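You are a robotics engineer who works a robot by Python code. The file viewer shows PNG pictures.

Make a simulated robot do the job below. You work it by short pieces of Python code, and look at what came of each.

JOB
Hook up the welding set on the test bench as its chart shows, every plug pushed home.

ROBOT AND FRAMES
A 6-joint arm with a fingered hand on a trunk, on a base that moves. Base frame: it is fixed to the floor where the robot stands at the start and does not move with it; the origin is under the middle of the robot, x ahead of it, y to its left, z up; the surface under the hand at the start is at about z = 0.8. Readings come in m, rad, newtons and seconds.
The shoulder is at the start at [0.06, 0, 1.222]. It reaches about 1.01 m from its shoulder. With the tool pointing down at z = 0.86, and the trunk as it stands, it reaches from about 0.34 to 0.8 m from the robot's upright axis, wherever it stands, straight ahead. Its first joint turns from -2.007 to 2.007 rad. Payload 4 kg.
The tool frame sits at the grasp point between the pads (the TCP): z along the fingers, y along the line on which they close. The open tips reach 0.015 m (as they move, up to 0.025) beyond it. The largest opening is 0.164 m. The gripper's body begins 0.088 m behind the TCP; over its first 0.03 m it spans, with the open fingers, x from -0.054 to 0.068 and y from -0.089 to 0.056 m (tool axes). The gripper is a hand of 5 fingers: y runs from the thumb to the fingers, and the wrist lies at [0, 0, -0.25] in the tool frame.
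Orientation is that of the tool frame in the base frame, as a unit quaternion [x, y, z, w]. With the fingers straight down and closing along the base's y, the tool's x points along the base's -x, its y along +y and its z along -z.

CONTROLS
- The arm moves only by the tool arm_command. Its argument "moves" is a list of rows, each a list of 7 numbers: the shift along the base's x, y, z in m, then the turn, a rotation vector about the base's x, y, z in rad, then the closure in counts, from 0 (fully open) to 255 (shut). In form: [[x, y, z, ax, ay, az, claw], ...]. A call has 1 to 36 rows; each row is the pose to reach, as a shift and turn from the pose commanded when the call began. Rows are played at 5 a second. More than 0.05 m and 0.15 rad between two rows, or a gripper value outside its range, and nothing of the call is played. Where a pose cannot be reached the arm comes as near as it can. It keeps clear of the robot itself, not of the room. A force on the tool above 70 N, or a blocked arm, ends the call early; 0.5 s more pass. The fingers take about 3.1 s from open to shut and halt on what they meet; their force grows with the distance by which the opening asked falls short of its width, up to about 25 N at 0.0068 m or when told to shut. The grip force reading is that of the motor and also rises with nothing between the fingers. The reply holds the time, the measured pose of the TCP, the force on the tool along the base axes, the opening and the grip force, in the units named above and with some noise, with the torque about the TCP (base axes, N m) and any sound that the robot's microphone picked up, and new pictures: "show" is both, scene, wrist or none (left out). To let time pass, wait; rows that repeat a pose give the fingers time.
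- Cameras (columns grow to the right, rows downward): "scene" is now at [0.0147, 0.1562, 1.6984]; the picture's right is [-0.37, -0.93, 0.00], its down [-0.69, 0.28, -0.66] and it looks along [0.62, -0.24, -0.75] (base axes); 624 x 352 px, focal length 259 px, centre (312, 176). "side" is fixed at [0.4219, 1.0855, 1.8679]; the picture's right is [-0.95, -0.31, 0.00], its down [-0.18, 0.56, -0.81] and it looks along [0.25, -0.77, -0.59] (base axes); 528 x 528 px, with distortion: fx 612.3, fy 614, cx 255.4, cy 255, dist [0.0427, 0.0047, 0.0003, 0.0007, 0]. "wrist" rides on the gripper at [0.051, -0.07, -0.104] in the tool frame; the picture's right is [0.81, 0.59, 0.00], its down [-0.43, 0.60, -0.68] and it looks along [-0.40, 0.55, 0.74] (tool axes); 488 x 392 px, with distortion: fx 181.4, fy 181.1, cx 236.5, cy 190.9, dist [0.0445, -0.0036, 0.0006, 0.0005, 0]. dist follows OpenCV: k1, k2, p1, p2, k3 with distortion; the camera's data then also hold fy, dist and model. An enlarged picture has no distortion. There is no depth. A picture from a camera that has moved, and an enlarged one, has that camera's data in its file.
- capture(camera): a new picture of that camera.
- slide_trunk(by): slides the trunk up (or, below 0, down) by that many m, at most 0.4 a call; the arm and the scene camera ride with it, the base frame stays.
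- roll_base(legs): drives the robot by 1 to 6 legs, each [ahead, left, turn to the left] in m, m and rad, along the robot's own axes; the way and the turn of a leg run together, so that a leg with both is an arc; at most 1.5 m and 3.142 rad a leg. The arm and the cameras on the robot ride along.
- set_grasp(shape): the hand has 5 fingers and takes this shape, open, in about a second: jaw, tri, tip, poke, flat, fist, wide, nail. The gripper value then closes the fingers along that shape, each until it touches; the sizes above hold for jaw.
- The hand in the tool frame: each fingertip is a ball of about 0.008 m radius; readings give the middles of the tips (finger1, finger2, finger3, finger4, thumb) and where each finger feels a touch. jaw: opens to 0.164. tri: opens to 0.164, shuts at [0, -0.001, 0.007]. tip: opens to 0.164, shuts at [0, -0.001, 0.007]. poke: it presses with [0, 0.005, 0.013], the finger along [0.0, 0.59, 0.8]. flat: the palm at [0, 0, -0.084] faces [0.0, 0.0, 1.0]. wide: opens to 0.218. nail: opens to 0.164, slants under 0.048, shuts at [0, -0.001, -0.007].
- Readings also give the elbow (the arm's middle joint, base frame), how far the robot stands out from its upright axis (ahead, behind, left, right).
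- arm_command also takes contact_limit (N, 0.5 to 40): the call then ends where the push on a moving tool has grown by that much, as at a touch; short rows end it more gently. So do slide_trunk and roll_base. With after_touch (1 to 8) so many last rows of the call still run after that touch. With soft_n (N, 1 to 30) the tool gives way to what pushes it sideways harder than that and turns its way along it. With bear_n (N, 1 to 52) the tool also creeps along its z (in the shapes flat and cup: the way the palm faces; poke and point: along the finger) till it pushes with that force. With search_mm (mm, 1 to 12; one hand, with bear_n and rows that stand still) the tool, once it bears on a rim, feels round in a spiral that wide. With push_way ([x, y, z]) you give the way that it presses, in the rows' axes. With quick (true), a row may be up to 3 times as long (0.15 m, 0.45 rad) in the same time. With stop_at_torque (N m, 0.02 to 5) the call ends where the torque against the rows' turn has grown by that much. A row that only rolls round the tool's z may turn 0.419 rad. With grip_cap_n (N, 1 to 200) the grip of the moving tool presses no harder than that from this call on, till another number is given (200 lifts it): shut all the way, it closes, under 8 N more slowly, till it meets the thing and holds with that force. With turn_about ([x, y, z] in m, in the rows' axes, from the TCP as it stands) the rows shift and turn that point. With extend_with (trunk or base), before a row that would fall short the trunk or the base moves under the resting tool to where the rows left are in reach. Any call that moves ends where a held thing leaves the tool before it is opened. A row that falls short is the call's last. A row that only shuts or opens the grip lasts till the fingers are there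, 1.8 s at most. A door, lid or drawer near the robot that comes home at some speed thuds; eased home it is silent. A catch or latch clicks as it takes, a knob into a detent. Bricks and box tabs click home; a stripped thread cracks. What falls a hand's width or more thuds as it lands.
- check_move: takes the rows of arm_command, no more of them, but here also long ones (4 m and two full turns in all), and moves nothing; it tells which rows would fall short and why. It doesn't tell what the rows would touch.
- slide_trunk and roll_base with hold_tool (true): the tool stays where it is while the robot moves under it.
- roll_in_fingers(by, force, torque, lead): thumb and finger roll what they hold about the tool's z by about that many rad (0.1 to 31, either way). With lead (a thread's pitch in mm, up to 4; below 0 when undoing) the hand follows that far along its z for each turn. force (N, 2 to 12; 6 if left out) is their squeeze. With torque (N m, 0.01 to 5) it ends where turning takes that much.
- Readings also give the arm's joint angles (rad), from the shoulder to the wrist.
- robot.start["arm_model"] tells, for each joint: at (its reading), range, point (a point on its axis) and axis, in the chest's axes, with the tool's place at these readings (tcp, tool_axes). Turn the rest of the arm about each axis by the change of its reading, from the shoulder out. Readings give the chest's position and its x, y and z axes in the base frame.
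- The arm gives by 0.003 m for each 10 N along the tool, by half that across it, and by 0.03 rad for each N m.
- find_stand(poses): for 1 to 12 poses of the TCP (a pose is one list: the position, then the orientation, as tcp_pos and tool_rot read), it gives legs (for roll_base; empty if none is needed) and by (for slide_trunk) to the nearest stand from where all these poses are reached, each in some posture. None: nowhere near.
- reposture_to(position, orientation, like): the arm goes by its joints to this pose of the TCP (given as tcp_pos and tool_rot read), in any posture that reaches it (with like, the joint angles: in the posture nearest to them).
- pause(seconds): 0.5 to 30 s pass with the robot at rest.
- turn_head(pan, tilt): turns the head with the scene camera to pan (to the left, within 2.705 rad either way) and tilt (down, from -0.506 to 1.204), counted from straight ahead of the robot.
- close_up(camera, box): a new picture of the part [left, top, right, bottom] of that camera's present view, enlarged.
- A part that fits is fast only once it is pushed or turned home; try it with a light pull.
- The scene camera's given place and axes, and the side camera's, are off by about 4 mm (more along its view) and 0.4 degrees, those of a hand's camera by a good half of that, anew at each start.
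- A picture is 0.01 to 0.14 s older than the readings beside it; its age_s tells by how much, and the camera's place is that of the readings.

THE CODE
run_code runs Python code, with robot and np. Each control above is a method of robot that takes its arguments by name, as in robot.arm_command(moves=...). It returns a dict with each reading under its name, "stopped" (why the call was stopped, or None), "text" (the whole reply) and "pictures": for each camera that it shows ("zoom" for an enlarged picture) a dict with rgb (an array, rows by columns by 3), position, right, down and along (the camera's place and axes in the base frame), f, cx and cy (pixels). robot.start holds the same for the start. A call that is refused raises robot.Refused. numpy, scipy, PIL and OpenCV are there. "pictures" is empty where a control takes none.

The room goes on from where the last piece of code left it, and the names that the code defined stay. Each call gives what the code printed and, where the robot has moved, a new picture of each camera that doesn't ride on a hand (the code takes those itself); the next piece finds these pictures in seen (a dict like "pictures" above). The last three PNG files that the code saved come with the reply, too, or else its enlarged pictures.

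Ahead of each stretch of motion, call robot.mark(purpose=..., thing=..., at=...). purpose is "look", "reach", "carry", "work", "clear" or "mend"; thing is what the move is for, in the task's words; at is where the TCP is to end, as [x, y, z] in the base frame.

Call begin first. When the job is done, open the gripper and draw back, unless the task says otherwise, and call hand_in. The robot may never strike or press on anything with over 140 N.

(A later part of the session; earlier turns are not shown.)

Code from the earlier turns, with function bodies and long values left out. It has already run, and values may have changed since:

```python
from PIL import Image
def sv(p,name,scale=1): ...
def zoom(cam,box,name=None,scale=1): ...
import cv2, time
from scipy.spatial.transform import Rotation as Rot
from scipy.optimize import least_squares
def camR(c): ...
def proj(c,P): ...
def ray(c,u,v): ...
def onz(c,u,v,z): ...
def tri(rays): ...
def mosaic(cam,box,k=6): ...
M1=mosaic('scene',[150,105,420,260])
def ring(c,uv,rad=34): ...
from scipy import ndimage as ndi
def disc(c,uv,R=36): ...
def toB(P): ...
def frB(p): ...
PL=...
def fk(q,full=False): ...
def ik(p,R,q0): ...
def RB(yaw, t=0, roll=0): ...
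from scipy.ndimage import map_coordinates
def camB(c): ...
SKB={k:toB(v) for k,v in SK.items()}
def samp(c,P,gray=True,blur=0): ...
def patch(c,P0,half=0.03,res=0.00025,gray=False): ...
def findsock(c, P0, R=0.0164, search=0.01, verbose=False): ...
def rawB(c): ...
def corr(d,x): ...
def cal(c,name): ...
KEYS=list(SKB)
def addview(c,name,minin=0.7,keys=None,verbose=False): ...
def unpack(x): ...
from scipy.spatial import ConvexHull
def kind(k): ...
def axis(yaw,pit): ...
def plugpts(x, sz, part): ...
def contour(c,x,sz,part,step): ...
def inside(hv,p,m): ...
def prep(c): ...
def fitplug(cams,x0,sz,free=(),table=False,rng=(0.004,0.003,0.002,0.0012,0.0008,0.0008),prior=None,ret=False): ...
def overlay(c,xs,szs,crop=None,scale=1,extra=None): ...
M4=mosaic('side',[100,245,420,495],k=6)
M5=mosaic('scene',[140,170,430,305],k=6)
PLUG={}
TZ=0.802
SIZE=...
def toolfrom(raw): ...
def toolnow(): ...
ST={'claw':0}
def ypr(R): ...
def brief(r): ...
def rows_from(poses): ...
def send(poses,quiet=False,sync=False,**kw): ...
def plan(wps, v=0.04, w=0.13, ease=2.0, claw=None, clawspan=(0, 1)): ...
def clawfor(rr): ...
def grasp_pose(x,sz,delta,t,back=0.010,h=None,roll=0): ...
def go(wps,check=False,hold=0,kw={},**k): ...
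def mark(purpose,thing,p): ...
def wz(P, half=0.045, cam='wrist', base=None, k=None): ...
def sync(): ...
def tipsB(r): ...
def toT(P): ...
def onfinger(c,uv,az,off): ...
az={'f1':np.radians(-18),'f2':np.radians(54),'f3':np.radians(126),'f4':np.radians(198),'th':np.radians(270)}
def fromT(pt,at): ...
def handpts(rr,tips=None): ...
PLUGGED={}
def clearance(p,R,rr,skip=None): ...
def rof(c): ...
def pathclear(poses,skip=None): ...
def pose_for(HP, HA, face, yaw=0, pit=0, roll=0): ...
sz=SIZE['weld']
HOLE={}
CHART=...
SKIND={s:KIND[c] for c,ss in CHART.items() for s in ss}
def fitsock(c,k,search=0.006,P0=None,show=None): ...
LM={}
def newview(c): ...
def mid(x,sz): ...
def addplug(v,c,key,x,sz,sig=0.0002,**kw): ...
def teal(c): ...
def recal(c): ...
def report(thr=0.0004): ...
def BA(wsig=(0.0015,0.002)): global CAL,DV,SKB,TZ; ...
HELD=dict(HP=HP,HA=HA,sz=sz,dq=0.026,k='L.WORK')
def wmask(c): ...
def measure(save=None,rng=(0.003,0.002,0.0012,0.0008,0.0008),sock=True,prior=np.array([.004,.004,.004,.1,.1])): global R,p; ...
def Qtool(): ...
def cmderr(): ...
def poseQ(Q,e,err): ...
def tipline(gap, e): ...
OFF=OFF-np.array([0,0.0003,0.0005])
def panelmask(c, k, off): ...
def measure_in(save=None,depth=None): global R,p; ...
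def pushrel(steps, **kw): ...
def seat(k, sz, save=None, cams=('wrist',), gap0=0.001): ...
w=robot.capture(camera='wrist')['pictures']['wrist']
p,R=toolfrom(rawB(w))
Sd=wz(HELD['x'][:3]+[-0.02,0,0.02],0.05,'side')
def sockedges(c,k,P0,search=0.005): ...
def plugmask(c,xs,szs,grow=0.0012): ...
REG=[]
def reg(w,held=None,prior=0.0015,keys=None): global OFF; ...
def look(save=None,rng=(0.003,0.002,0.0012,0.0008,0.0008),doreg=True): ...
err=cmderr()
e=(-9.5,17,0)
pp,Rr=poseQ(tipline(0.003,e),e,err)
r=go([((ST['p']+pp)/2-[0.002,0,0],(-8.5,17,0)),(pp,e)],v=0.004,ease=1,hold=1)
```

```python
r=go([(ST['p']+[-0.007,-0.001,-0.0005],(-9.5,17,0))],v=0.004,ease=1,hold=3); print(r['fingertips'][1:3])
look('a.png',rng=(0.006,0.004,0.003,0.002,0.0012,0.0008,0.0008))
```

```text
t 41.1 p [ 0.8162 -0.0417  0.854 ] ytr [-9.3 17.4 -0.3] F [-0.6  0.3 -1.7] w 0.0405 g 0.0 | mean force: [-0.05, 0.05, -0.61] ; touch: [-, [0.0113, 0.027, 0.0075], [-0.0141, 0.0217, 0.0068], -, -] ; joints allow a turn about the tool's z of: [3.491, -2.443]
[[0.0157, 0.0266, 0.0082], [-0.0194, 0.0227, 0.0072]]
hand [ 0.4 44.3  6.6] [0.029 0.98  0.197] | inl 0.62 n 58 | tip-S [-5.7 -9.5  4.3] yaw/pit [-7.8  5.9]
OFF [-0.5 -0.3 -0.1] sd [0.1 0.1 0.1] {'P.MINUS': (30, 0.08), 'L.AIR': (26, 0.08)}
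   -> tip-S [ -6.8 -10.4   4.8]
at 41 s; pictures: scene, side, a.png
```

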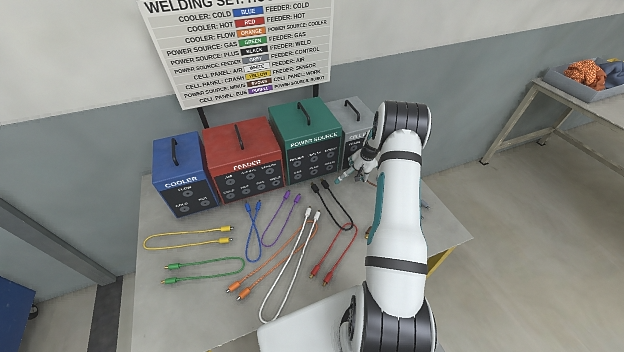

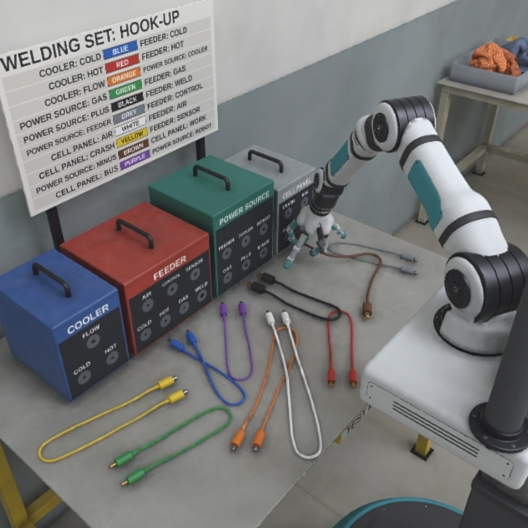

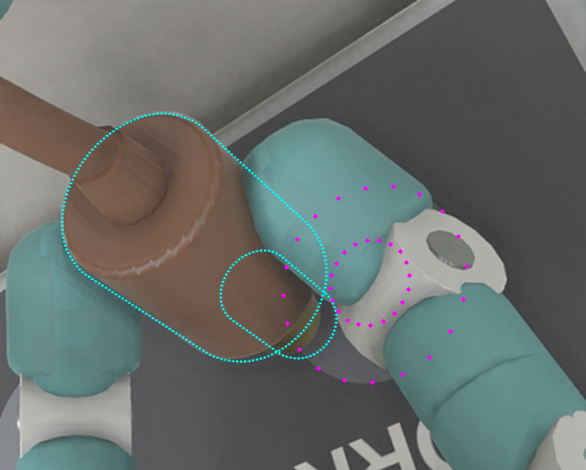

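```python
for i in range(4):
    r=robot.pause(seconds=0.6); print(r['time'],r['fingertips'][1:3],r['fingertips'][4],r['width'])
HELD['HP']=np.array([0.003,0.042,0.009]); HELD['HA']=np.array([0.1,0.955,0.28]); HELD['HA']/=np.linalg.norm(HELD['HA'])
look('a.png',rng=(0.005,0.004,0.003,0.002,0.0012,0.0008,0.0008))
```

```text
41.8 [[0.0169, 0.0261, 0.0072], [-0.0179, 0.0232, 0.0067]] [-0.0003, -0.029, 0.0065] 0.0404
42.4 [[0.0174, 0.025, 0.0073], [-0.0178, 0.0207, 0.0057]] [-0.0003, -0.029, 0.0065] 0.0405
43.0 [[0.0179, 0.0227, 0.0074], [-0.017, 0.0222, 0.0062]] [-0.0002, -0.0275, 0.0068] 0.0402
43.5 [[0.0179, 0.0227, 0.0074], [-0.017, 0.0222, 0.0062]] [-0.0004, -0.0279, 0.0056] 0.0401
hand [ 2.4 42.8  8.7] [0.085 0.966 0.245] | inl 0.95 n 66 | tip-S [-7.  -7.4  1.5] yaw/pit [-4.6  3.1]
OFF [-0.6 -0.3 -0.1] sd [0.1 0.1 0.1] {'P.MINUS': (31, 0.07), 'L.WORK': (17, 0.02), 'L.AIR': (30, 0.09)}
   -> tip-S [-7.1 -7.4  1.5]
at 44 s; pictures: scene, side, a.png
```

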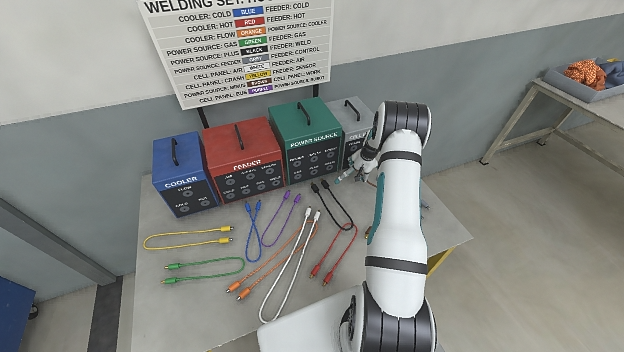

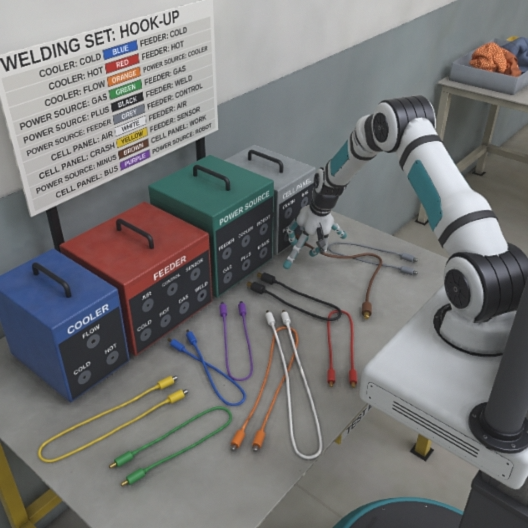

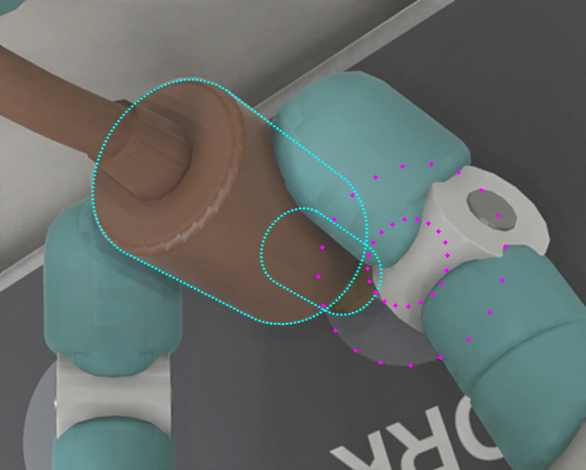

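```python
HELD['dq']=0.0205; err=cmderr(); e=(-5,15.5,0); print(err,RB(*e)@HELD['HA'])
pp,Rr=poseQ(tipline(0.0035,e),e,err)
r=go([(pp,e)],v=0.004,w=0.04,ease=1,hold=1); print(r['fingertips'][1:3])
look('a.png')
```

```text
[-0.001   0.0016 -0.0003] [ 0.9997 -0.0021  0.0224]
t 45.0 p [ 0.8197 -0.0389  0.8547] ytr [-5.  15.8  0. ] F [ 0.8 -0.7  0. ] w 0.0398 g 0.1 | touch: [-, [0.0127, 0.0222, 0.007], [-0.0127, 0.0208, 0.0063], -, -] ; joints allow a turn about the tool's z of: [3.665, -2.269]
[[0.0178, 0.0219, 0.0066], [-0.017, 0.0222, 0.0062]]
hand [ 2.6 42.4  8.9] [0.106 0.962 0.252] | inl 0.97 n 65 | tip-S [-2.8  0.4  0.2] yaw/pit [1.  1.2]
OFF [-1.4  0.5  0.3] sd [0.3 0.2 0.1] {'L.WORK': (26, 0.07), 'L.AIR': (148, 0.07)}
   -> tip-S [-3.6  1.2  0.7]
at 45 s; pictures: scene, side, a.png
```

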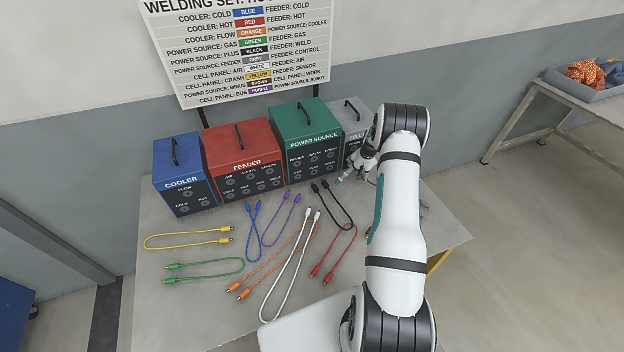

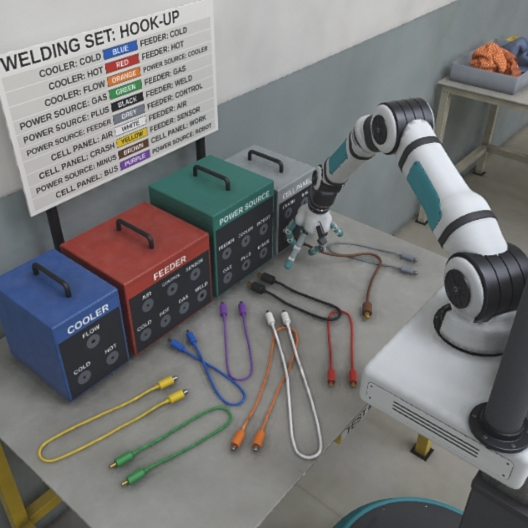

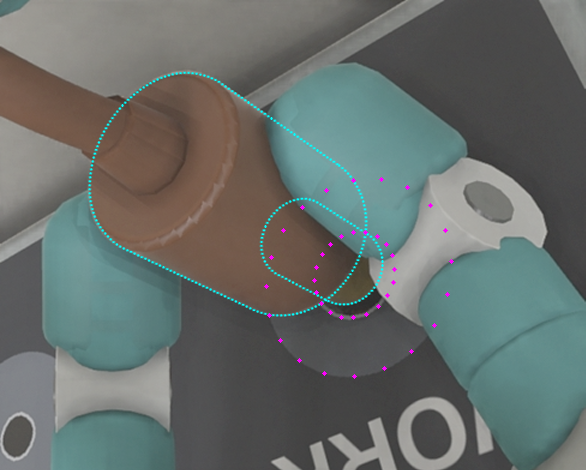

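```python
def enter(depth,t1,lim=7,nin=3,nrot=4,dzq=0.0012):
    S=SKB[HELD['k']]; sz=HELD['sz']; L=HELD['dq']+sz[3]; c=ST['claw']; err=cmderr(); e0=ypr(ST['R'])
    a=axis(*HELD['x'][3:]); tip=HELD['x'][:3]+a*sz[3]; poses=[]
    d1=0.0045; g0=min(tip[0]-S[0]+0.001,-0.0015)
    for d in np.r_[g0,np.linspace(g0,d1,nin+1)[1:]]:
        pp,Rr=poseQ(S+[d,0,0]-a*L,e0,err); poses.append((pp,Rr,c))
    r=send(poses+[poses[-1]],contact_limit=lim)
    if r['stopped']: return r
    Q0=S+[d1,0,0]-a*L; Q1=S+[depth-L,0,dzq]; poses=[]
    for u in np.arange(1,nrot+1)/nrot:
        Q=Q0+(Q1-Q0)*np.array([u,min(1,1.5*u),min(1,1.5*u)]); pp,Rr=poseQ(Q,(e0[0]*(1-u),e0[1]+(t1-e0[1])*u,e0[2]),err); poses.append((pp,Rr,c))
    HELD['err']=err
    return poses
HELD['Qt']=Qtool()
o=enter(0.009,25,nrot=3)
if isinstance(o,list):
    r=send(o+[o[-1]],contact_limit=14); print(r['fingertips'][1:3],r['wrist_torque'])
measure_in('a.png')
```

```text
t 46.5 p [ 0.8275 -0.0397  0.8535] ytr [-5.1 16.1 -0.1] F [-2.3 -0.4 -0.1] w 0.0392 g 0.0 | touch: [-, [0.0128, 0.0205, 0.0053], [-0.0129, 0.0214, 0.0066], -, -] ; joints allow a turn about the tool's z of: [3.665, -2.269]
t 48.0 p [ 0.8301 -0.0411  0.8496] ytr [-0.2 24.8 -0.1] F [-5.2 -1.1 -2.8] w 0.0404 g 0.1 | touch: [-, [0.011, 0.0198, 0.0056], [-0.0151, 0.0178, 0.0054], -, -] ; joints allow a turn about the tool's z of: [4.189, -1.745]
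[[0.0166, 0.0194, 0.0063], [-0.0195, 0.0183, 0.0055]] [0.1, 0.09, -0.02]
hand [ 0.4 38.2 10. ] [0.077 0.934 0.35 ] | inl 0.95 n 65 | face gap 14.5, axis at panel [0.8 2.4] yaw/pit [4.2 4.3]
at 48 s; pictures: scene, side, a.png
```

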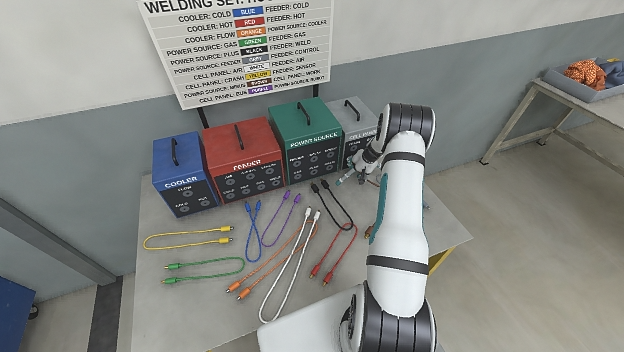

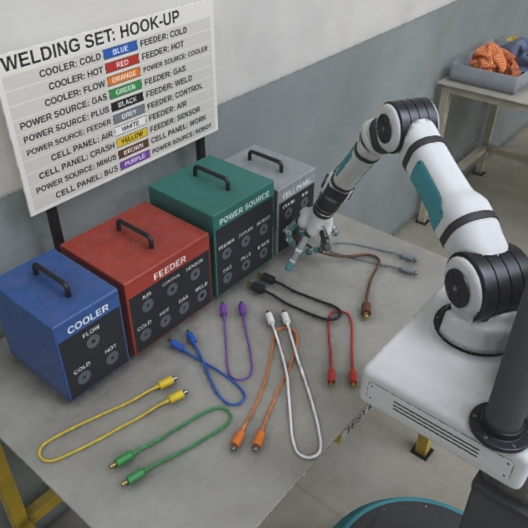

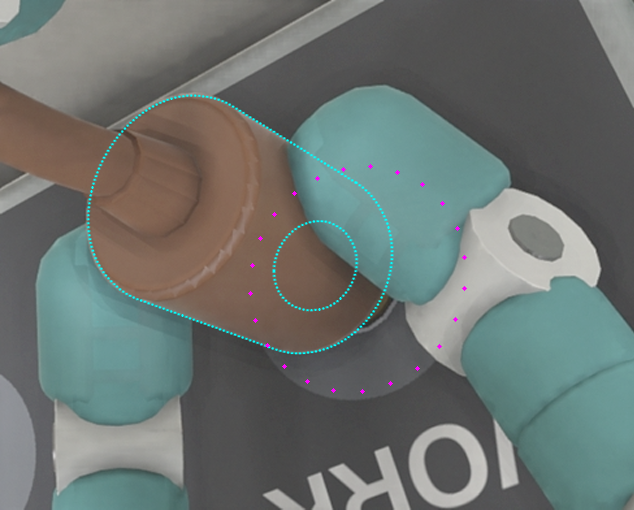

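```python
def lookin(save=None):
    global p,R
    w=robot.capture(camera='wrist')['pictures']['wrist']; p,R=toolfrom(rawB(w)); sz=HELD['sz'].copy(); sz[3]=0.002
    x=fromT(HELD['HP'],HELD['HA']); c=wz(x[:3],0.036,base=w); c['mask']=wmask(c); S=SKB[HELD['k']]-OFF
    Q=p+R@HELD['Qt']; a=S+[0.004,0,0]-Q; a/=np.linalg.norm(a); best=None
    for x0 in [x]+[np.r_[Q+a*(HELD['dq']+d),np.arctan2(a[1],a[0]),np.arcsin(a[2])] for d in(0,-0.004)]:
        x1,_,inf=fitplug([c],x0,sz,rng=(0.003,0.002,0.0012,0.0008,0.0008),prior=np.array([.003,.003,.003,.08,.08]))
        if best is None or inf['inl']*inf['n']>best[0]: best=(inf['inl']*inf['n'],x1,inf)
    _,x,inf=best; a=axis(*x[3:]); HELD['HP'],HELD['HA']=toT(x[:3]),a@R
    keep=HELD['sz']; HELD['sz']=keep*[1,1,1,0.5]; reg(w,x); HELD['sz']=keep
    HELD['x']=np.r_[x[:3]+OFF,x[3:]]; S=SKB[HELD['k']]-OFF; gap=S[0]-x[0]
    print('hand %s %s | inl %.2f n %d | face gap %.1f, axis at panel %s yaw/pit %s'%(np.round(HELD['HP']*1000,1),np.round(HELD['HA'],3),inf['inl'],inf['n'],gap*1000,np.round((x[:3]+a*gap-S)[1:]*1000,1),np.round(np.degrees(x[3:]),1)))
    if save:
        an=np.linspace(0,2*np.pi,24,endpoint=False); cir=np.stack([0*an,np.cos(an),np.sin(an)],1)
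        c2=dict(c); c2['rgb']=(255*(c['rgb']/255.)**0.7).astype(np.uint8)
        Image.fromarray(overlay(c2,[x],[sz],scale=1.2,extra=np.r_[S+cir*0.017,S+cir*HOLE[SKIND[HELD['k']]]])).save(save)
    return gap
lookin('a.png'); print(cmderr(),HELD['err'])
```

```text
OFF [ 0.1  0.4 -1.1] sd [0.1 0.1 0. ] {'L.CRASH': (56, 0.06), 'L.WORK': (21, 0.05), 'L.AIR': (146, 0.06)}
hand [ 0.4 38.2 10. ] [0.074 0.933 0.352] | inl 0.94 n 64 | face gap 13.2, axis at panel [0.6 0.8] yaw/pit [4.  4.2]
[-0.0024  0.0021 -0.0016] [-0.0007  0.0023  0.0006]
at 48 s; pictures: a.png
```

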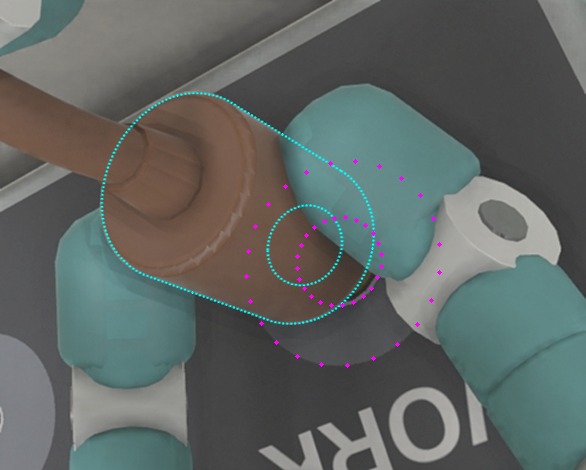

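```python
HELD['Qt']=Qtool()
r=pushrel([(0.001,0.001,0.0012,-0.5),(0.003,0.0018,0.0022,-1),(0.0055,0.002,0.002,-1),(0.008,0.002,0.0018,-1),(0.010,0.002,0.0018,-1),(0.010,0.002,0.0018,-1)],contact_limit=14); print(r['fingertips'][1:3],r['wrist_torque'])
lookin('a.png'); print(cmderr())
```

```text
t 49.6 p [ 0.8365 -0.0392  0.8521] ytr [ 0.  24.2  0.1] F [-14.   -0.7  -3. ] w 0.0396 g 0.0 | touch: [-, [0.0107, 0.0203, 0.0058], [-0.0141, 0.0184, 0.0045], -, -] ; joints allow a turn about the tool's z of: [4.014, -1.92]
[[0.0159, 0.0208, 0.0048], [-0.0191, 0.0169, 0.0046]] [0.05, 0.05, -0.09]
OFF [-1.4 -0.2  0.2] sd [0.1 0.1 0. ] {'L.CRASH': (61, 0.09), 'L.WORK': (21, 0.08), 'L.AIR': (180, 0.09)}
hand [-0.3 36.9  9.9] [0.047 0.926 0.375] | inl 1.00 n 66 | face gap 7.4, axis at panel [0.8 1.3] yaw/pit [2.6 1.9]
[-0.0054  0.0015 -0.0014]
at 50 s; pictures: scene, side, a.png
```

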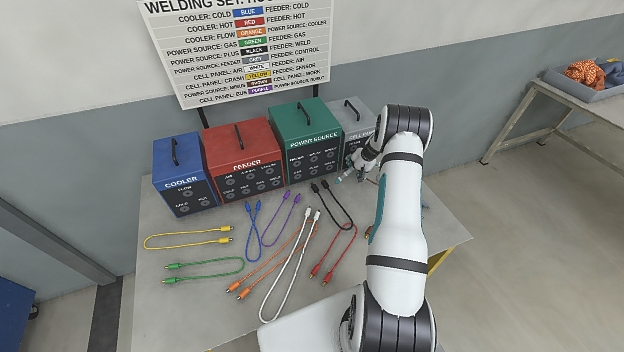

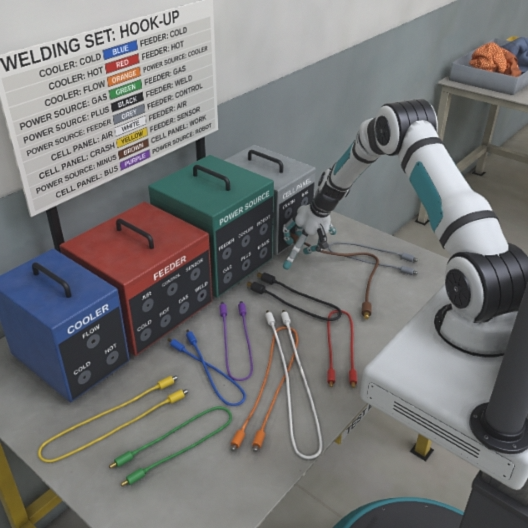

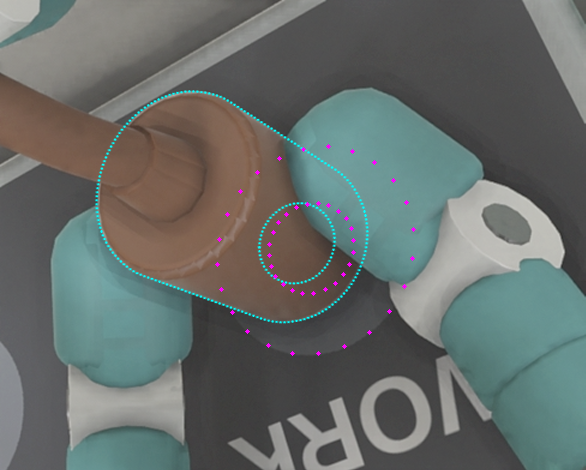

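```python
HELD['Qt']=Qtool()
for i in range(3):
    r=pushrel([(0.002,0,0,0.3),(0.004,0,0,0.6),(0.004,0,0,0.6)],contact_limit=14); print(r['fingertips'][1:3],np.round(toB(r['wrist_torque']),2))
    if 'snap' in r['text'] or r['stopped'] or -toB(r['wrist_force'])[0]>30: break
lookin('a.png'); print(cmderr())
```

```text
t 51.0 p [ 0.8423 -0.0386  0.8513] ytr [-0.2 24.6 -0.1] F [-15.1  -1.3  -0.9] w 0.0401 g 0.0 | touch: [-, [0.0109, 0.0222, 0.0066], [-0.0156, 0.0178, 0.0062], -, -] ; joints allow a turn about the tool's z of: [4.014, -1.92] ; heard: snap
[[0.0166, 0.0216, 0.0066], [-0.0197, 0.0182, 0.0062]] [-0.    0.05 -0.11]
OFF [1.3 0.2 1.6] sd [0.1 0.1 0. ] {'L.CRASH': (60, 0.09), 'L.WORK': (25, 0.09), 'L.AIR': (126, 0.08)}
hand [-1.1 37.6 10.1] [0.022 0.925 0.38 ] | inl 1.00 n 65 | face gap 2.7, axis at panel [1.  1.1] yaw/pit [1.  2.3]
[-0.0054  0.0029 -0.0018]
at 51 s; pictures: scene, side, a.png
```

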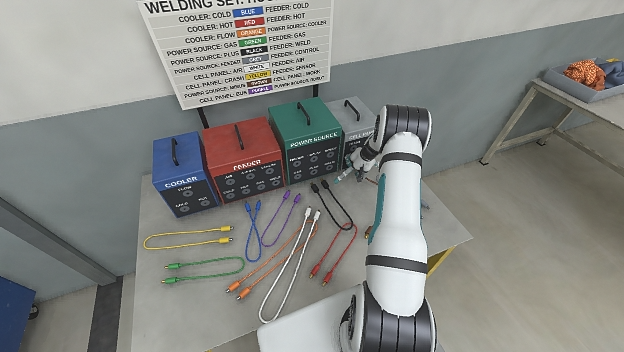

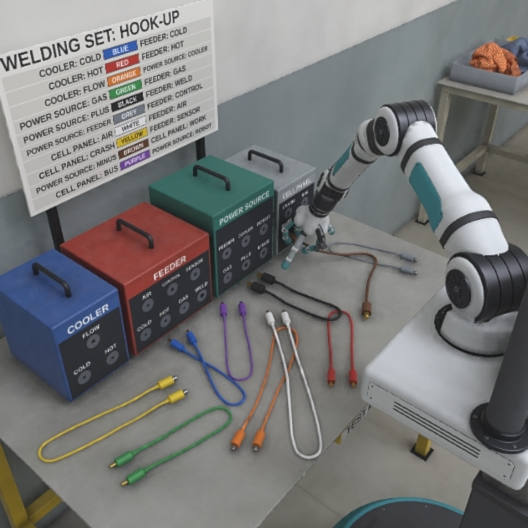

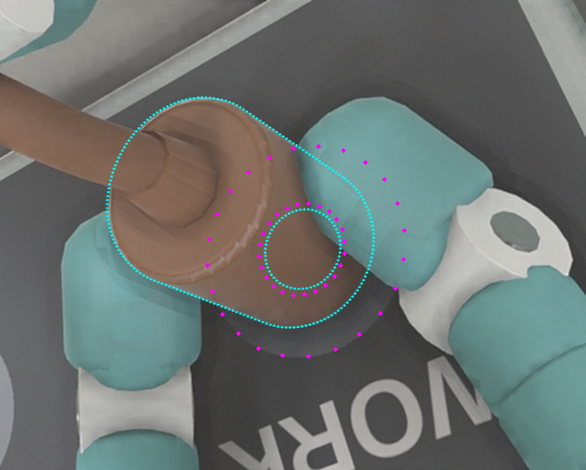

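```python
SIDE=robot.start['pictures']['side']
def locate(k,x0=None,cams=('side',),save=None,wide=True,table=True):
    sz=SIZE[kind(k)]; x=np.array(PLUG[k][0] if x0 is None else x0,float)
    if len(x)==3: x=np.r_[x[0],x[1],TZ+sz[0],np.radians(x[2]),0]
    cl=[wz(mid(x,sz),0.045,nm,base=SIDE if nm=='side' else None) for nm in cams]
    for c in cl:
        if not k.startswith(('green','blue')): c['mask']=ndi.binary_dilation(teal(c),iterations=2)
    best=None
    starts=[np.zeros(5)]+([np.r_[a,b,0,0,0] for a,b in((.004,0),(-.004,0),(0,.004),(0,-.004))] if wide else [])
    for d in starts:
        try: x1,_,inf=fitplug(cl,x+d,sz,table=table,rng=(0.005,0.003,0.002,0.0012,0.001) if wide else (0.002,0.0012,0.001))
        except Exception as ex: continue
        if best is None or inf['inl']*inf['n']>best[0]: best=(inf['inl']*inf['n'],x1,inf)
        if inf['inl']>0.96 and inf['n']>100*len(cl): break
    _,x1,inf=best; print(k,x1[:3],np.round(np.degrees(x1[3:]),1),'moved',np.round((x1-x)[:2]*1000,1),'inl %.2f n %d'%(inf['inl'],inf['n']))
    PLUG[k]=(x1,sz)
    if save: Image.fromarray(np.hstack([overlay(c,[x1],[sz],scale=1.0 if c['name']!='scene' else 1.5,crop=200) for c in cl])).save(save)
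    return x1
x=locate('brown2',save='a.png')
# size check of the seated plug in the hand camera
c=wz(SKB['L.WORK']-[0.015,0,0]-OFF,0.036); c['mask']=wmask(c); s2=SIZE['weld']*[1,1,1,0.1]
for g in(0,0.001):
    x1,s3,inf=fitplug([c],np.r_[SKB['L.WORK']-OFF-[g,0,0],0.01,0.02],s2,free=(0,1),rng=(0.002,0.0012,0.0008,0.0008),prior=np.array([1e-5,.0004,.0004,.03,.03])); print(x1[:3]+OFF-SKB['L.WORK'],np.degrees(x1[3:]),s3,inf['inl'])
```

```text
brown2 [0.5569 0.0093 0.8153] [121.6  -0. ] moved [ 21.6 -13.2] inl 0.85 n 40
[-0.     -0.     -0.0001] [0.9331 2.1945] [0.013  0.0351 0.0063 0.0017] 1.0
[-0.001   0.0003  0.0003] [0.6373 1.8899] [0.0129 0.0351 0.0063 0.0017] 1.0
at 51 s; pictures: a.png
```

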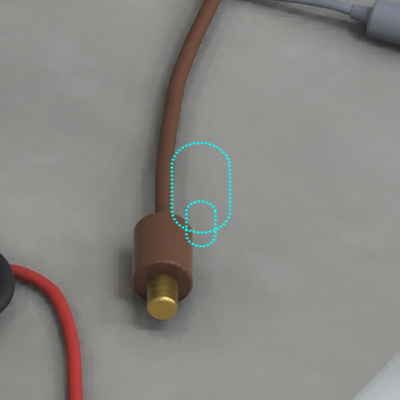

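```python
SIZE={'weld':np.array([0.01295,0.035,0.00645,0.017]),'hose':np.array([0.00897,0.035,0.00347,0.014]),'data':np.array([0.00947,0.035,0.00497,0.012])}
HELD['sz']=SIZE['weld']
PLUG0={}
c4=cal(M4,'side'); lab4=prep(c4); COL={}
for k in PL:
    xx=LM[k] if k in LM else None
    x0=PLUG[k][0] if k!='brown2' else np.r_[0.5353,0.0225,0.8149,np.radians(139.9),0]
    if k.startswith('grey'): x0=x0+[0,0,0.0012,0,0]
    x0,_,inf=fitplug([c4,cal(M1,'scene'),cal(M5,'scene')],x0,SIZE[kind(k)],table=(k!='blue1'),rng=(0.002,0.0012,0.001)); PLUG0[k]=x0; PLUG[k]=(x0,SIZE[kind(k)])
    m=np.zeros(lab4.shape[:2],np.uint8); s2=SIZE[kind(k)]*[0.75,0.9,1,1]; uv=proj(c4,plugpts(x0,s2,'body')); cv2.fillConvexPoly(m,np.round(uv[ConvexHull(uv).vertices]).astype(np.int32),1)
    uv=proj(c4,plugpts(x0,SIZE[kind(k)]*[1,1,1.2,1.1],'pin')); cv2.fillConvexPoly(m,np.round(uv[ConvexHull(uv).vertices]).astype(np.int32),0)
    COL.setdefault(k[:-1],[]).append(lab4[m>0])
from scipy.cluster.vq import kmeans2
CEN={c:kmeans2(np.concatenate(v).astype(float),4,seed=0,minit='++')[0] for c,v in COL.items()}
tb=lab4[::7,::7].reshape(-1,3); tb=tb[(np.abs(tb[:,1])<3)&(np.abs(tb[:,2]-2)<4)&(tb[:,0]>30)&(tb[:,0]<68)]; CEN['table']=kmeans2(tb.astype(float),6,seed=0,minit='++')[0]
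def colmask(lab,col):
    W=np.array([0.45,1,1]); d={c:np.min(np.linalg.norm((lab[...,None,:]-v)*W,axis=-1),-1) for c,v in CEN.items()}
    other=np.min([v for c,v in d.items() if c!=col],0); return (d[col]<other)&(d[col]<18)
def search(k,ctr=None,half=0.12,top=2,save=None):
    sz=SIZE[kind(k)]; ctr=np.r_[mid(PLUG[k][0],sz)[:2] if ctr is None else ctr,TZ+sz[0]]
    c=wz(ctr,half*1.15,'side',base=SIDE); m=colmask(prep(c),k[:-1]).astype(np.float32); res=0.001
    g=np.arange(-half,half+1e-9,res); N,Lg=np.meshgrid(g,g,indexing='ij'); uv=proj(c,np.stack([ctr[0]+N,ctr[1]+Lg,0*N+ctr[2]],-1).reshape(-1,3))
    m=map_coordinates(m,[uv[:,1],uv[:,0]],order=1).reshape(N.shape).astype(np.float32); scs=[]; yaws=np.arange(-180,180,10)
    for yw in yaws:
        x=np.r_[ctr+axis(np.radians(yw),0)*sz[1]/2,np.radians(yw),0]; T={}
        for part in('body','pin','tail'):
            P=plugpts(x,sz if part!='tail' else sz,part)
            if part=='tail': a=axis(x[3],0); P=P-0.5*((P-ctr)-np.outer((P-ctr)@a,a))
            D=P-c['position']; P=c['position']+D*((ctr[2]-c['position'][2])/D[:,2:]); q=(P[:,[1,0]]-ctr[[1,0]])/res+50
            T[part]=np.zeros((101,101),np.uint8); cv2.fillConvexPoly(T[part],np.round(q[ConvexHull(q).vertices]).astype(np.int32),1); T[part]=T[part]>0
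        ring=ndi.binary_dilation(T['body'],iterations=5)&~T['body']&~ndi.binary_dilation(T['tail'],iterations=2)
        K=T['body']*1.0-ring*0.7+(T['tail']&~T['body'])*1.5-(T['pin']&~T['body'])*1.0
        scs.append(cv2.filter2D(m,-1,(K/T['body'].sum()).astype(np.float32),borderType=cv2.BORDER_CONSTANT))
    scs=np.array(scs); out=[]
    for i in range(top):
        a,b,d=np.unravel_index(scs.argmax(),scs.shape); s=scs[a,b,d]; yw=np.radians(yaws[a]); f=np.array([ctr[0]+g[b],ctr[1]+g[d]])+axis(yw,0)[:2]*sz[1]/2
        out.append((round(float(s),2),[round(float(f[0]),4),round(float(f[1]),4),int(yaws[a])])); scs[:,max(b-20,0):b+20,max(d-20,0):d+20]=-1
    print(k,out)
    if save: sv(c,save,1.3)
    return out
def locate(k,x0=None,cams=('side',),save=None,table=True):
    sz=SIZE[kind(k)]; x=np.array(PLUG[k][0] if x0 is None else x0,float)
    if len(x)==3: x=np.r_[x[0],x[1],TZ+sz[0],np.radians(x[2]),0]
    cl=[wz(mid(x,sz),0.045,nm,base=SIDE if nm=='side' else None) for nm in cams]
    x1,_,inf=fitplug(cl,x,sz,table=table,rng=(0.003,0.002,0.0015,0.001,0.001),prior=np.array([.004,.004,.004,.15,.15]))
    print(k,x1[:3],np.round(np.degrees(x1[3:]),1),'moved',np.round((x1-x)[:2]*1000,1),'inl %.2f n %d'%(inf['inl'],inf['n'])); PLUG[k]=(x1,sz)
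    if save: Image.fromarray(np.hstack([overlay(c,[x1],[sz],scale=1.0 if c['name']!='scene' else 1.5,crop=200) for c in cl])).save(save)
    return x1
o=search('brown2',save='b.png'); x=locate('brown2',o[0][1],save='a.png')
```

```text
brown2 [(0.89, [0.5453, 0.062, 120]), (0.65, [0.5681, 0.0094, -70])]
brown2 [0.5441 0.0616 0.8154] [121.7   0.4] moved [-1.2 -0.4] inl 0.78 n 129
at 51 s; pictures: b.png, a.png
```

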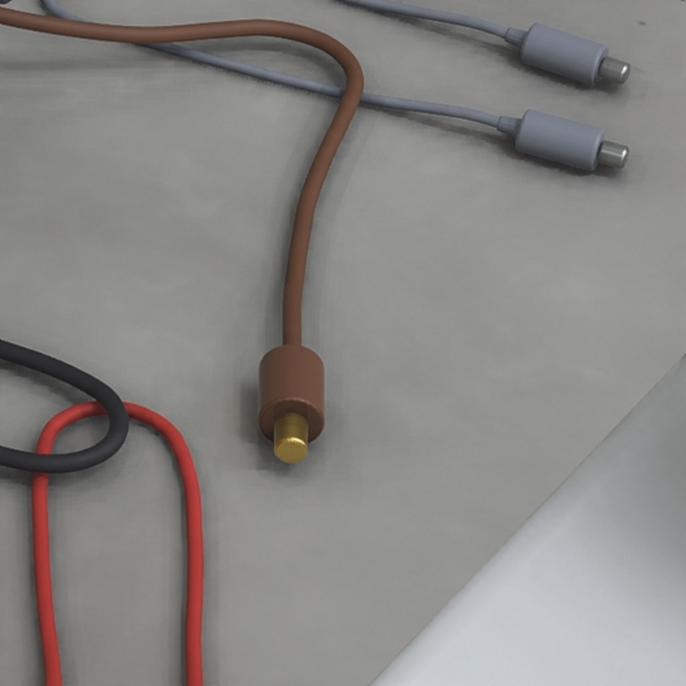

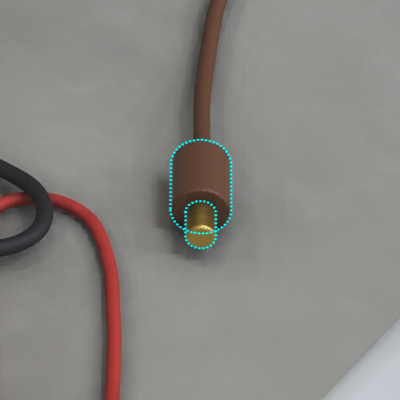

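```python
def release(rr=0.041,back=0.005,thing='plug'):
    e=ypr(ST['R']); p0=ST['p'].copy(); c0=ST['claw']; c1=clawfor(rr); Rr=ST['R']; poses=[]
    mark('clear',thing,p0+[-0.035,0,0.035])
    for b,f in((back*0.6,0.5),(back+0.001,0.9),(back+0.005,1),(back+0.009,1)): poses.append((p0+[-b,0,0],Rr,c0+(c1-c0)*f))
    return poses
poses=release(thing='brown lead, first plug')
r=send(poses); print(r['fingertips'][1:3])
```

```text
t 52.2 p [ 0.8285 -0.0399  0.8504] ytr [-0.1 24.6  0.2] F [-9.8 -1.2 -5.1] w 0.0763 g 0.1 | touch: [-, [0.0134, 0.0461, 0.0125], [-0.0122, 0.0457, 0.0133], -, -] ; joints allow a turn about the tool's z of: [4.189, -1.92]
[[0.0185, 0.0438, 0.0058], [-0.0167, 0.0443, 0.0057]]
at 52 s; pictures: scene, side
```

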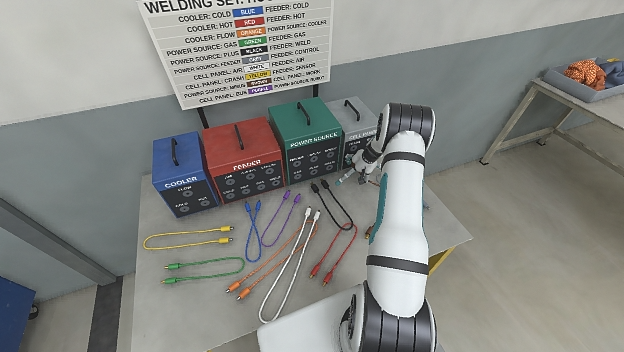

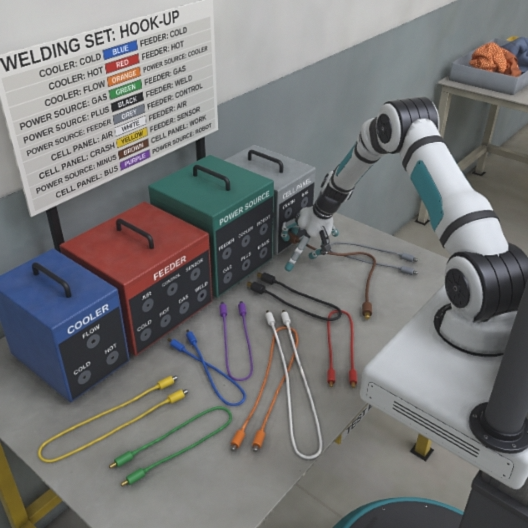

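```python
r=robot.pause(seconds=0.5); brief(r); print(r['fingertips'])
w=robot.capture(camera='wrist')['pictures']['wrist']; reg(w)
x=seat('L.WORK',SIZE['weld'],'a.png')
Sd=wz(SKB['L.WORK']+[-0.03,0,0.02],0.06,'side'); sv(Sd,'b.png',1.3)
```

```text
t 53.0 p [ 0.8317 -0.0413  0.8513] ytr [-0.4 24.8  0.1] F [-4.3 -0.9 -2.6] w 0.0669 g 0.1 | mean force: [-6.88, 0.81, -4.5] ; touch: [-, [0.0136, 0.0418, 0.0126], [-0.0119, 0.0433, 0.0133], -, -]
[[0.1139, -0.0375, -0.0114], [0.0182, 0.0404, 0.0063], [-0.0168, 0.0413, 0.0063], [-0.1127, -0.0364, -0.0108], [0.0006, -0.0414, 0.0063]]
OFF [0.8 1.4 0.8] sd [0.1 0.1 0. ] {'L.CRASH': (71, 0.08), 'L.WORK': (27, 0.08), 'L.AIR': (172, 0.09)}
L.WORK face-S [0.  0.2 0.3] [0.  0.2] inl 1.00 n 79
at 53 s; pictures: scene, side, a.png, b.png
```

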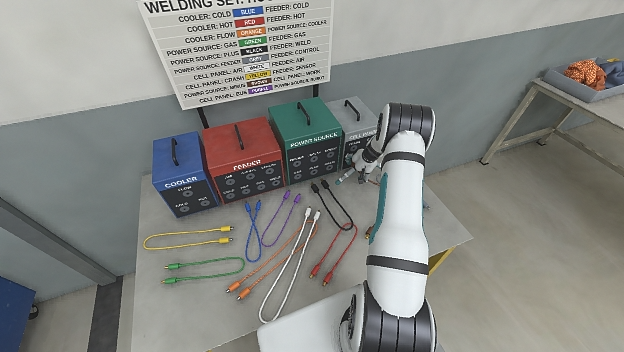

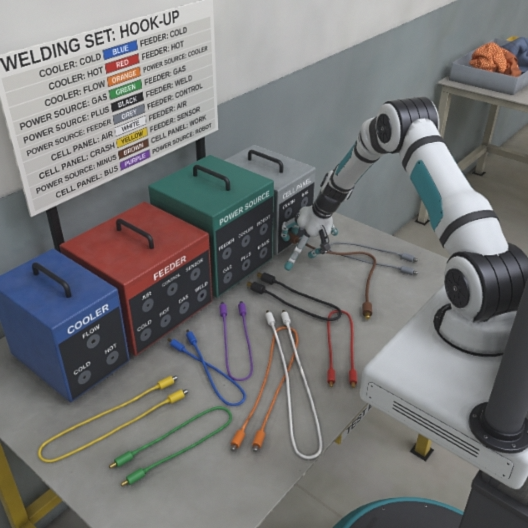

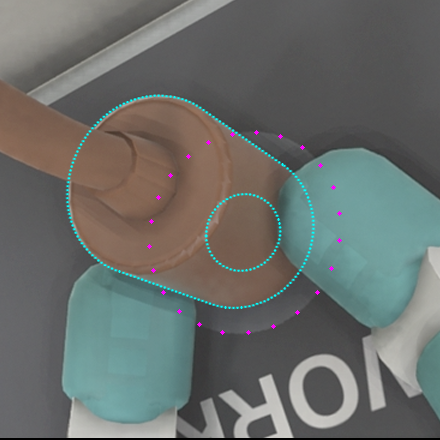

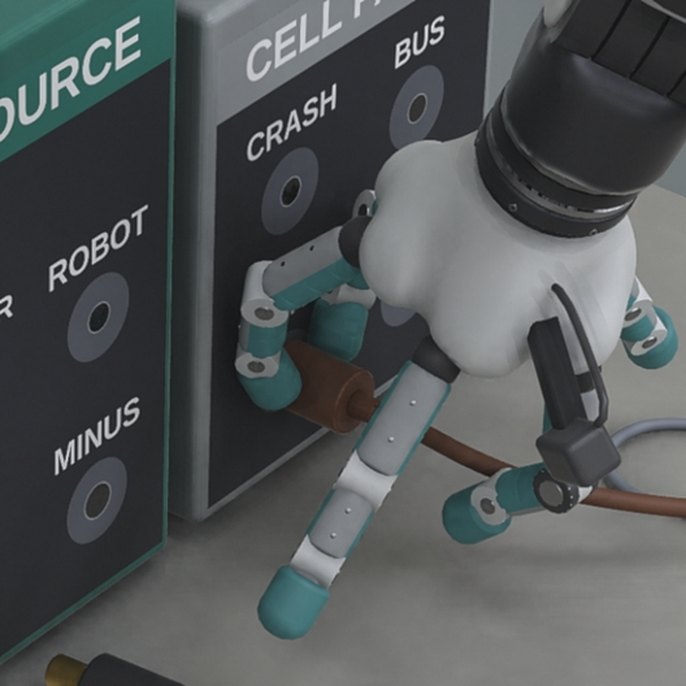

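```python
for i in range(4):
    r=robot.pause(seconds=0.5); print(r['time'],r['fingertips'][1:3],r['width'],np.round(toB(r['wrist_force']),1),r.get('touch'))
    if 'touch' not in r: break
```

```text
53.6 [[0.018, 0.0366, 0.007], [-0.0168, 0.0369, 0.0061]] 0.0667 [-0.3 -1.2 -0.3] [None, [0.0126, 0.0379, 0.0116], [-0.0124, 0.0394, 0.0122], None, None]
54.1 [[0.018, 0.0321, 0.0051], [-0.017, 0.0344, 0.0055]] 0.0662 [1.  0.1 1.2] [None, [0.0121, 0.03, 0.0084], [-0.0124, 0.0358, 0.011], None, None]
54.6 [[0.0235, 0.0323, 0.0056], [-0.0198, 0.0306, 0.0066]] 0.0631 [-1.1  0.5 -1.1] None
at 55 s; pictures: scene, side
```

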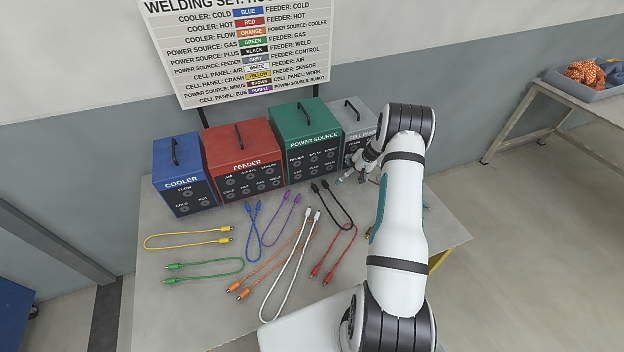

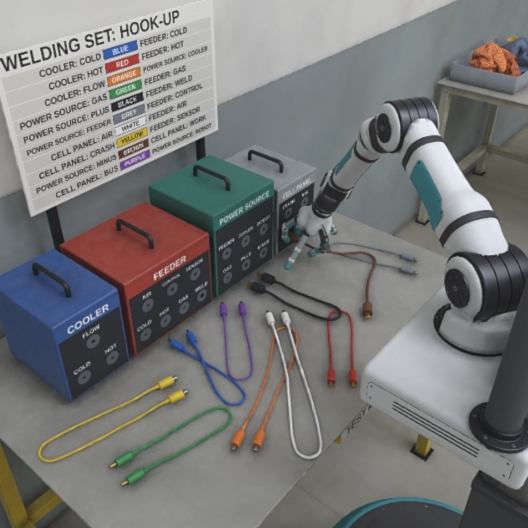

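```python
PLUGGED['L.WORK']=0.013
OFF0=np.array([0.0,0.0005,0.0]); OFF=OFF0.copy()
G={}
def plan_grasp(k,delta,t,back=0.008,hth=0.0087,ropen=0.006,hmin=None,roll=0):
    x,sz=PLUG[k]; rc=(sz[0]+0.008)/np.cos(np.radians(delta))/0.5878; ro=rc+ropen
    h=max(sz[0] if hmin is None else hmin,0.0087,hth+(ro+0.809*rc)*np.sin(np.radians(t)))
    pg,eg,_=grasp_pose(x,sz,delta,t,back=back,h=h,roll=roll)
    G.update(k=k,delta=delta,t=t,back=back,h=h,rc=rc,ro=ro,pg=pg,eg=eg,roll=roll); print('grasp',pg,np.round(eg,1),'h %.1f rc %.1f'%(h*1000,rc*1000))
    return pg,eg
def aim(save='a.png',table=False):
    # hand-camera check on the way in
    global p,R
    k=G['k']; x,sz=PLUG[k]; w=robot.capture(camera='wrist')['pictures']['wrist']; p,R=toolfrom(rawB(w))
    c=wz(mid(x,sz)+axis(*x[3:])*0.004,0.05,base=w)
    if not k.startswith('green'): c['mask']=wmask(c)
    x1,_,inf=fitplug([c],x,sz,rng=(0.004,0.003,0.002,0.0012,0.0008,0.0008),prior=np.array([.003,.003,.002,.1,.08]))
    print('aim',k,'d',np.round((x1-x)[:3]*1000,1),np.round(np.degrees(x1-x)[3:],1),'inl %.2f n %d'%(inf['inl'],inf['n']),'track',np.round((p-ST['p'])*1000,1),np.round(ypr(R)-ypr(ST['R']),1))
    G['x']=x1; G['inl']=inf['inl']; G['perr']=p-ST['p']
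    pg,eg,_=grasp_pose(x1,sz,G['delta'],G['t'],back=G['back'],h=x1[2]-np.sin(x1[4])*0.02-sz[0]+G['h']-TZ,roll=G['roll']); eg=(eg[0]+360*np.round((G['eg'][0]-eg[0])/360),eg[1],eg[2])
    G['pg'],G['eg']=pg,eg; Rg=RB(*eg); ex=[pg+Rg@np.array([G['ro']*np.cos(a),G['ro']*np.sin(a),0.007]) for a in(az['f2'],az['f3'],az['th'])]
    if save:
        wr=cal(w,'wrist'); a=overlay(c,[x1],[sz],scale=1.0,extra=np.array(ex)); b=overlay(wr,[],[],scale=1,extra=np.array(ex))
        Image.fromarray(np.hstack([a,b])).save(save)
def away(up=0.04,back=0.02):
    e=ypr(ST['R']); e[0]+=360*np.round((ST.get('yaw',e[0])-e[0])/360)
    return [(ST['p']+[-back*0.3,0,up*0.55],tuple(e)),(ST['p']+[-back*1.5,0,up*1.2],(e[0],e[1]*0.8,e[2]))]
pg,eg=plan_grasp('brown2',-7,5)
ST['yaw']=0
wps=away()+[(np.array([0.68,-0.015,0.91]),(65,8,0)),(pg+[0,0,0.035],eg)]
poses,_=plan(wps,v=0.035,claw=clawfor(G['ro'])); print(len(poses),pathclear(poses[2:]))
mark('reach','brown lead, second plug',pg)
r=go(wps,v=0.035,claw=clawfor(G['ro']),hold=1,check=True); print(r['fingertips'])
aim()
x=seat('L.WORK',SIZE['weld'],'b.png',cams=('side',))
```

```text
grasp [0.5706 0.0118 0.8218] [114.7   5.    0. ] h 14.9 rc 35.9
20 {'table': (np.float64(35.2), 17), 'unit': (np.float64(39.5), 0), 'plugs': (np.float64(38.2), 0)}
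t 59.0 p [0.5703 0.0116 0.8575] ytr [114.7   5.7  -0. ] F [-0.1  1.  -0.8] w 0.0678 g 0.1 | joints allow a turn about the tool's z of: [5.76, -0.175]
[[0.1139, -0.0375, -0.0114], [0.0251, 0.0345, 0.0059], [-0.0241, 0.033, 0.006], [-0.1127, -0.0364, -0.0108], [0.0005, -0.041, 0.0059]]
aim brown2 d [-1.6  0.4 -1.6] [ 0.8 -1.6] inl 0.98 n 127 track [ 0.2 -0.7  0.7] [ 0.   0.6 -0.1]
L.WORK face-S [ 0.3 -0.5 -0.4] [-0.6 -1.3] inl 0.94 n 130
at 59 s; pictures: scene, side, a.png, b.png
```

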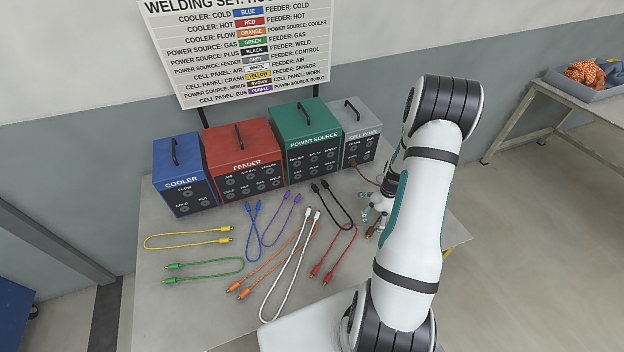

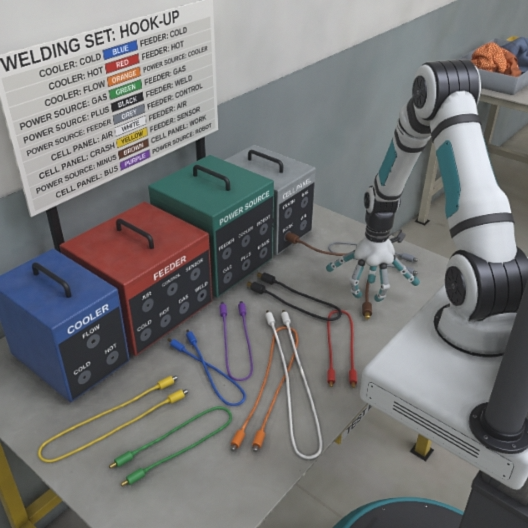

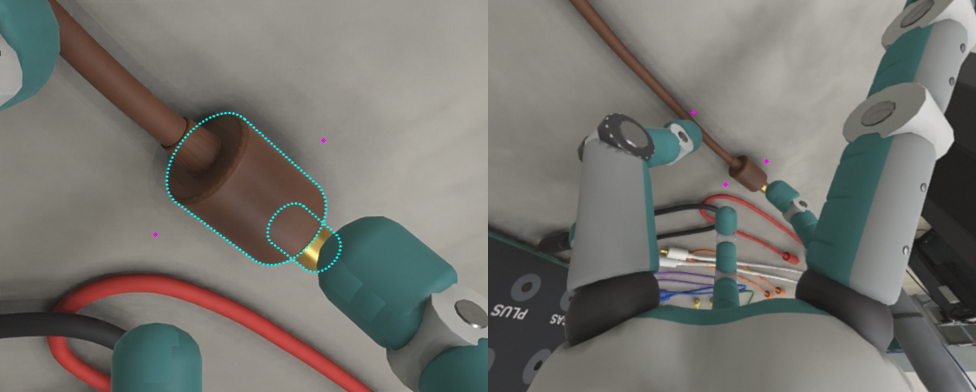

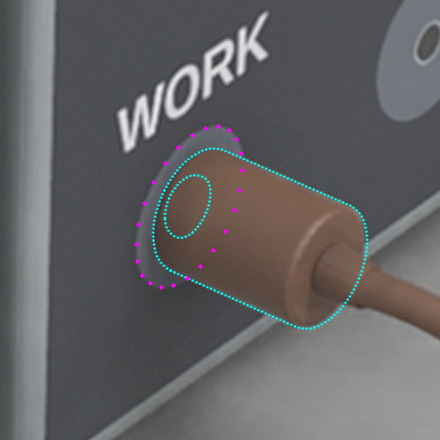

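```python
def pick(squeeze=0.005,dz=0.0,lift=0.03,wait=5,save='a.png'):
    global p,R
    k=G['k']; sz=PLUG[k][1]; pg=G['pg']-G['perr']*0.5+[0,0,dz]; Rg=RB(*G['eg']); p0=ST['p'].copy(); R0=ST['R']; c=ST['claw']; poses=[]
    rv=Rot.from_matrix(Rg@R0.T).as_rotvec(); n=max(4,int(np.ceil((p0[2]-pg[2])/0.006)))
    for u in np.arange(1,n+1)/n:
        v=min(1,u*2.2); poses.append((np.r_[(p0+(pg-p0)*v)[:2],p0[2]+(pg[2]-p0[2])*u],Rot.from_rotvec(rv*v).as_matrix()@R0,c))
    r=send(poses,contact_limit=5); ST['yaw']=G['eg'][0]
    if r['stopped'] and ST['p'][2]-pg[2]>0.003: print('stopped high',ST['p']-pg); return r
    if 'touch' in r and any(t is not None for t in r['touch'][1:3]): print('finger touched on the way down')
    c1=clawfor(G['rc']-squeeze); p0=ST['p'].copy(); Rg=ST['R']
    mark('carry',G['thing'],G['dest'])
    poses=[(p0,Rg,c+(c1-c)*0.5)]+[(p0,Rg,c1)]*wait+[(p0+[0,0,lift*f],Rg,c1) for f in(0.1,0.3,0.6,0.88,1)]
    r=send(poses); print(r['fingertips'][1:3])
    p,R=toolnow(); d=np.radians(-G['delta']); tt=np.radians(G['t']-2)
    HA=np.array([np.sin(d),np.cos(d)*np.cos(tt),np.sin(tt)]); yq=np.mean(np.array(r['fingertips'])[1:3,1]); dq=sz[1]-G['back']
    HELD.update(HP=np.array([0,yq,0.007+G['h']-sz[0]])+HA*dq,HA=HA,sz=sz,dq=dq,k=G['sock'])
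    measure(save,rng=(0.005,0.003,0.002,0.0012,0.0008,0.0008),sock=False); HELD['dq']=(HELD['HP'][1]-yq)/HELD['HA'][1]; print('dq',HELD['dq'])
    return r
def job(k,sock):
    nm={'C':'COOLER','F':'FEEDER','P':'POWER SOURCE','L':'CELL PANEL'}[sock[0]]+': '+sock[2:]
    G.update(sock=sock,thing='%s lead, plug for %s'%(k[:-1],nm),dest=SKB[sock]+[-0.045,0,0]); assert sock in CHART[k[:-1]]
job('brown2','P.MINUS'); G['delta']=-9; aim(None)
r=pick(dz=0.0008)
```

```text
aim brown2 d [-1.6  0.4 -1.6] [ 0.8 -1.6] inl 0.98 n 125 track [ 0.2 -0.7  0.7] [ 0.   0.6 -0.1]
t 60.9 p [0.5677 0.0121 0.8227] ytr [113.7   5.5  -0.2] F [0.1 0.7 0. ] w 0.0684 g 0.1 | joints allow a turn about the tool's z of: [5.76, -0.175]
t 64.9 p [0.5677 0.0121 0.8525] ytr [113.7   5.4  -0.3] F [ 0.4 -0.4  0.5] w 0.0447 g 0.1 | joints allow a turn about the tool's z of: [5.76, -0.175]
[[0.0182, 0.0253, 0.007], [-0.0178, 0.025, 0.0071]]
hand [ 7.2 54.7 15.6] [0.263 0.964 0.039] | inl 0.71 n 41 | tip-S [-356.2    4.2  -14.1] yaw/pit [129.   3.]
dq 0.030681807503787097
at 65 s; pictures: scene, side, a.png
```

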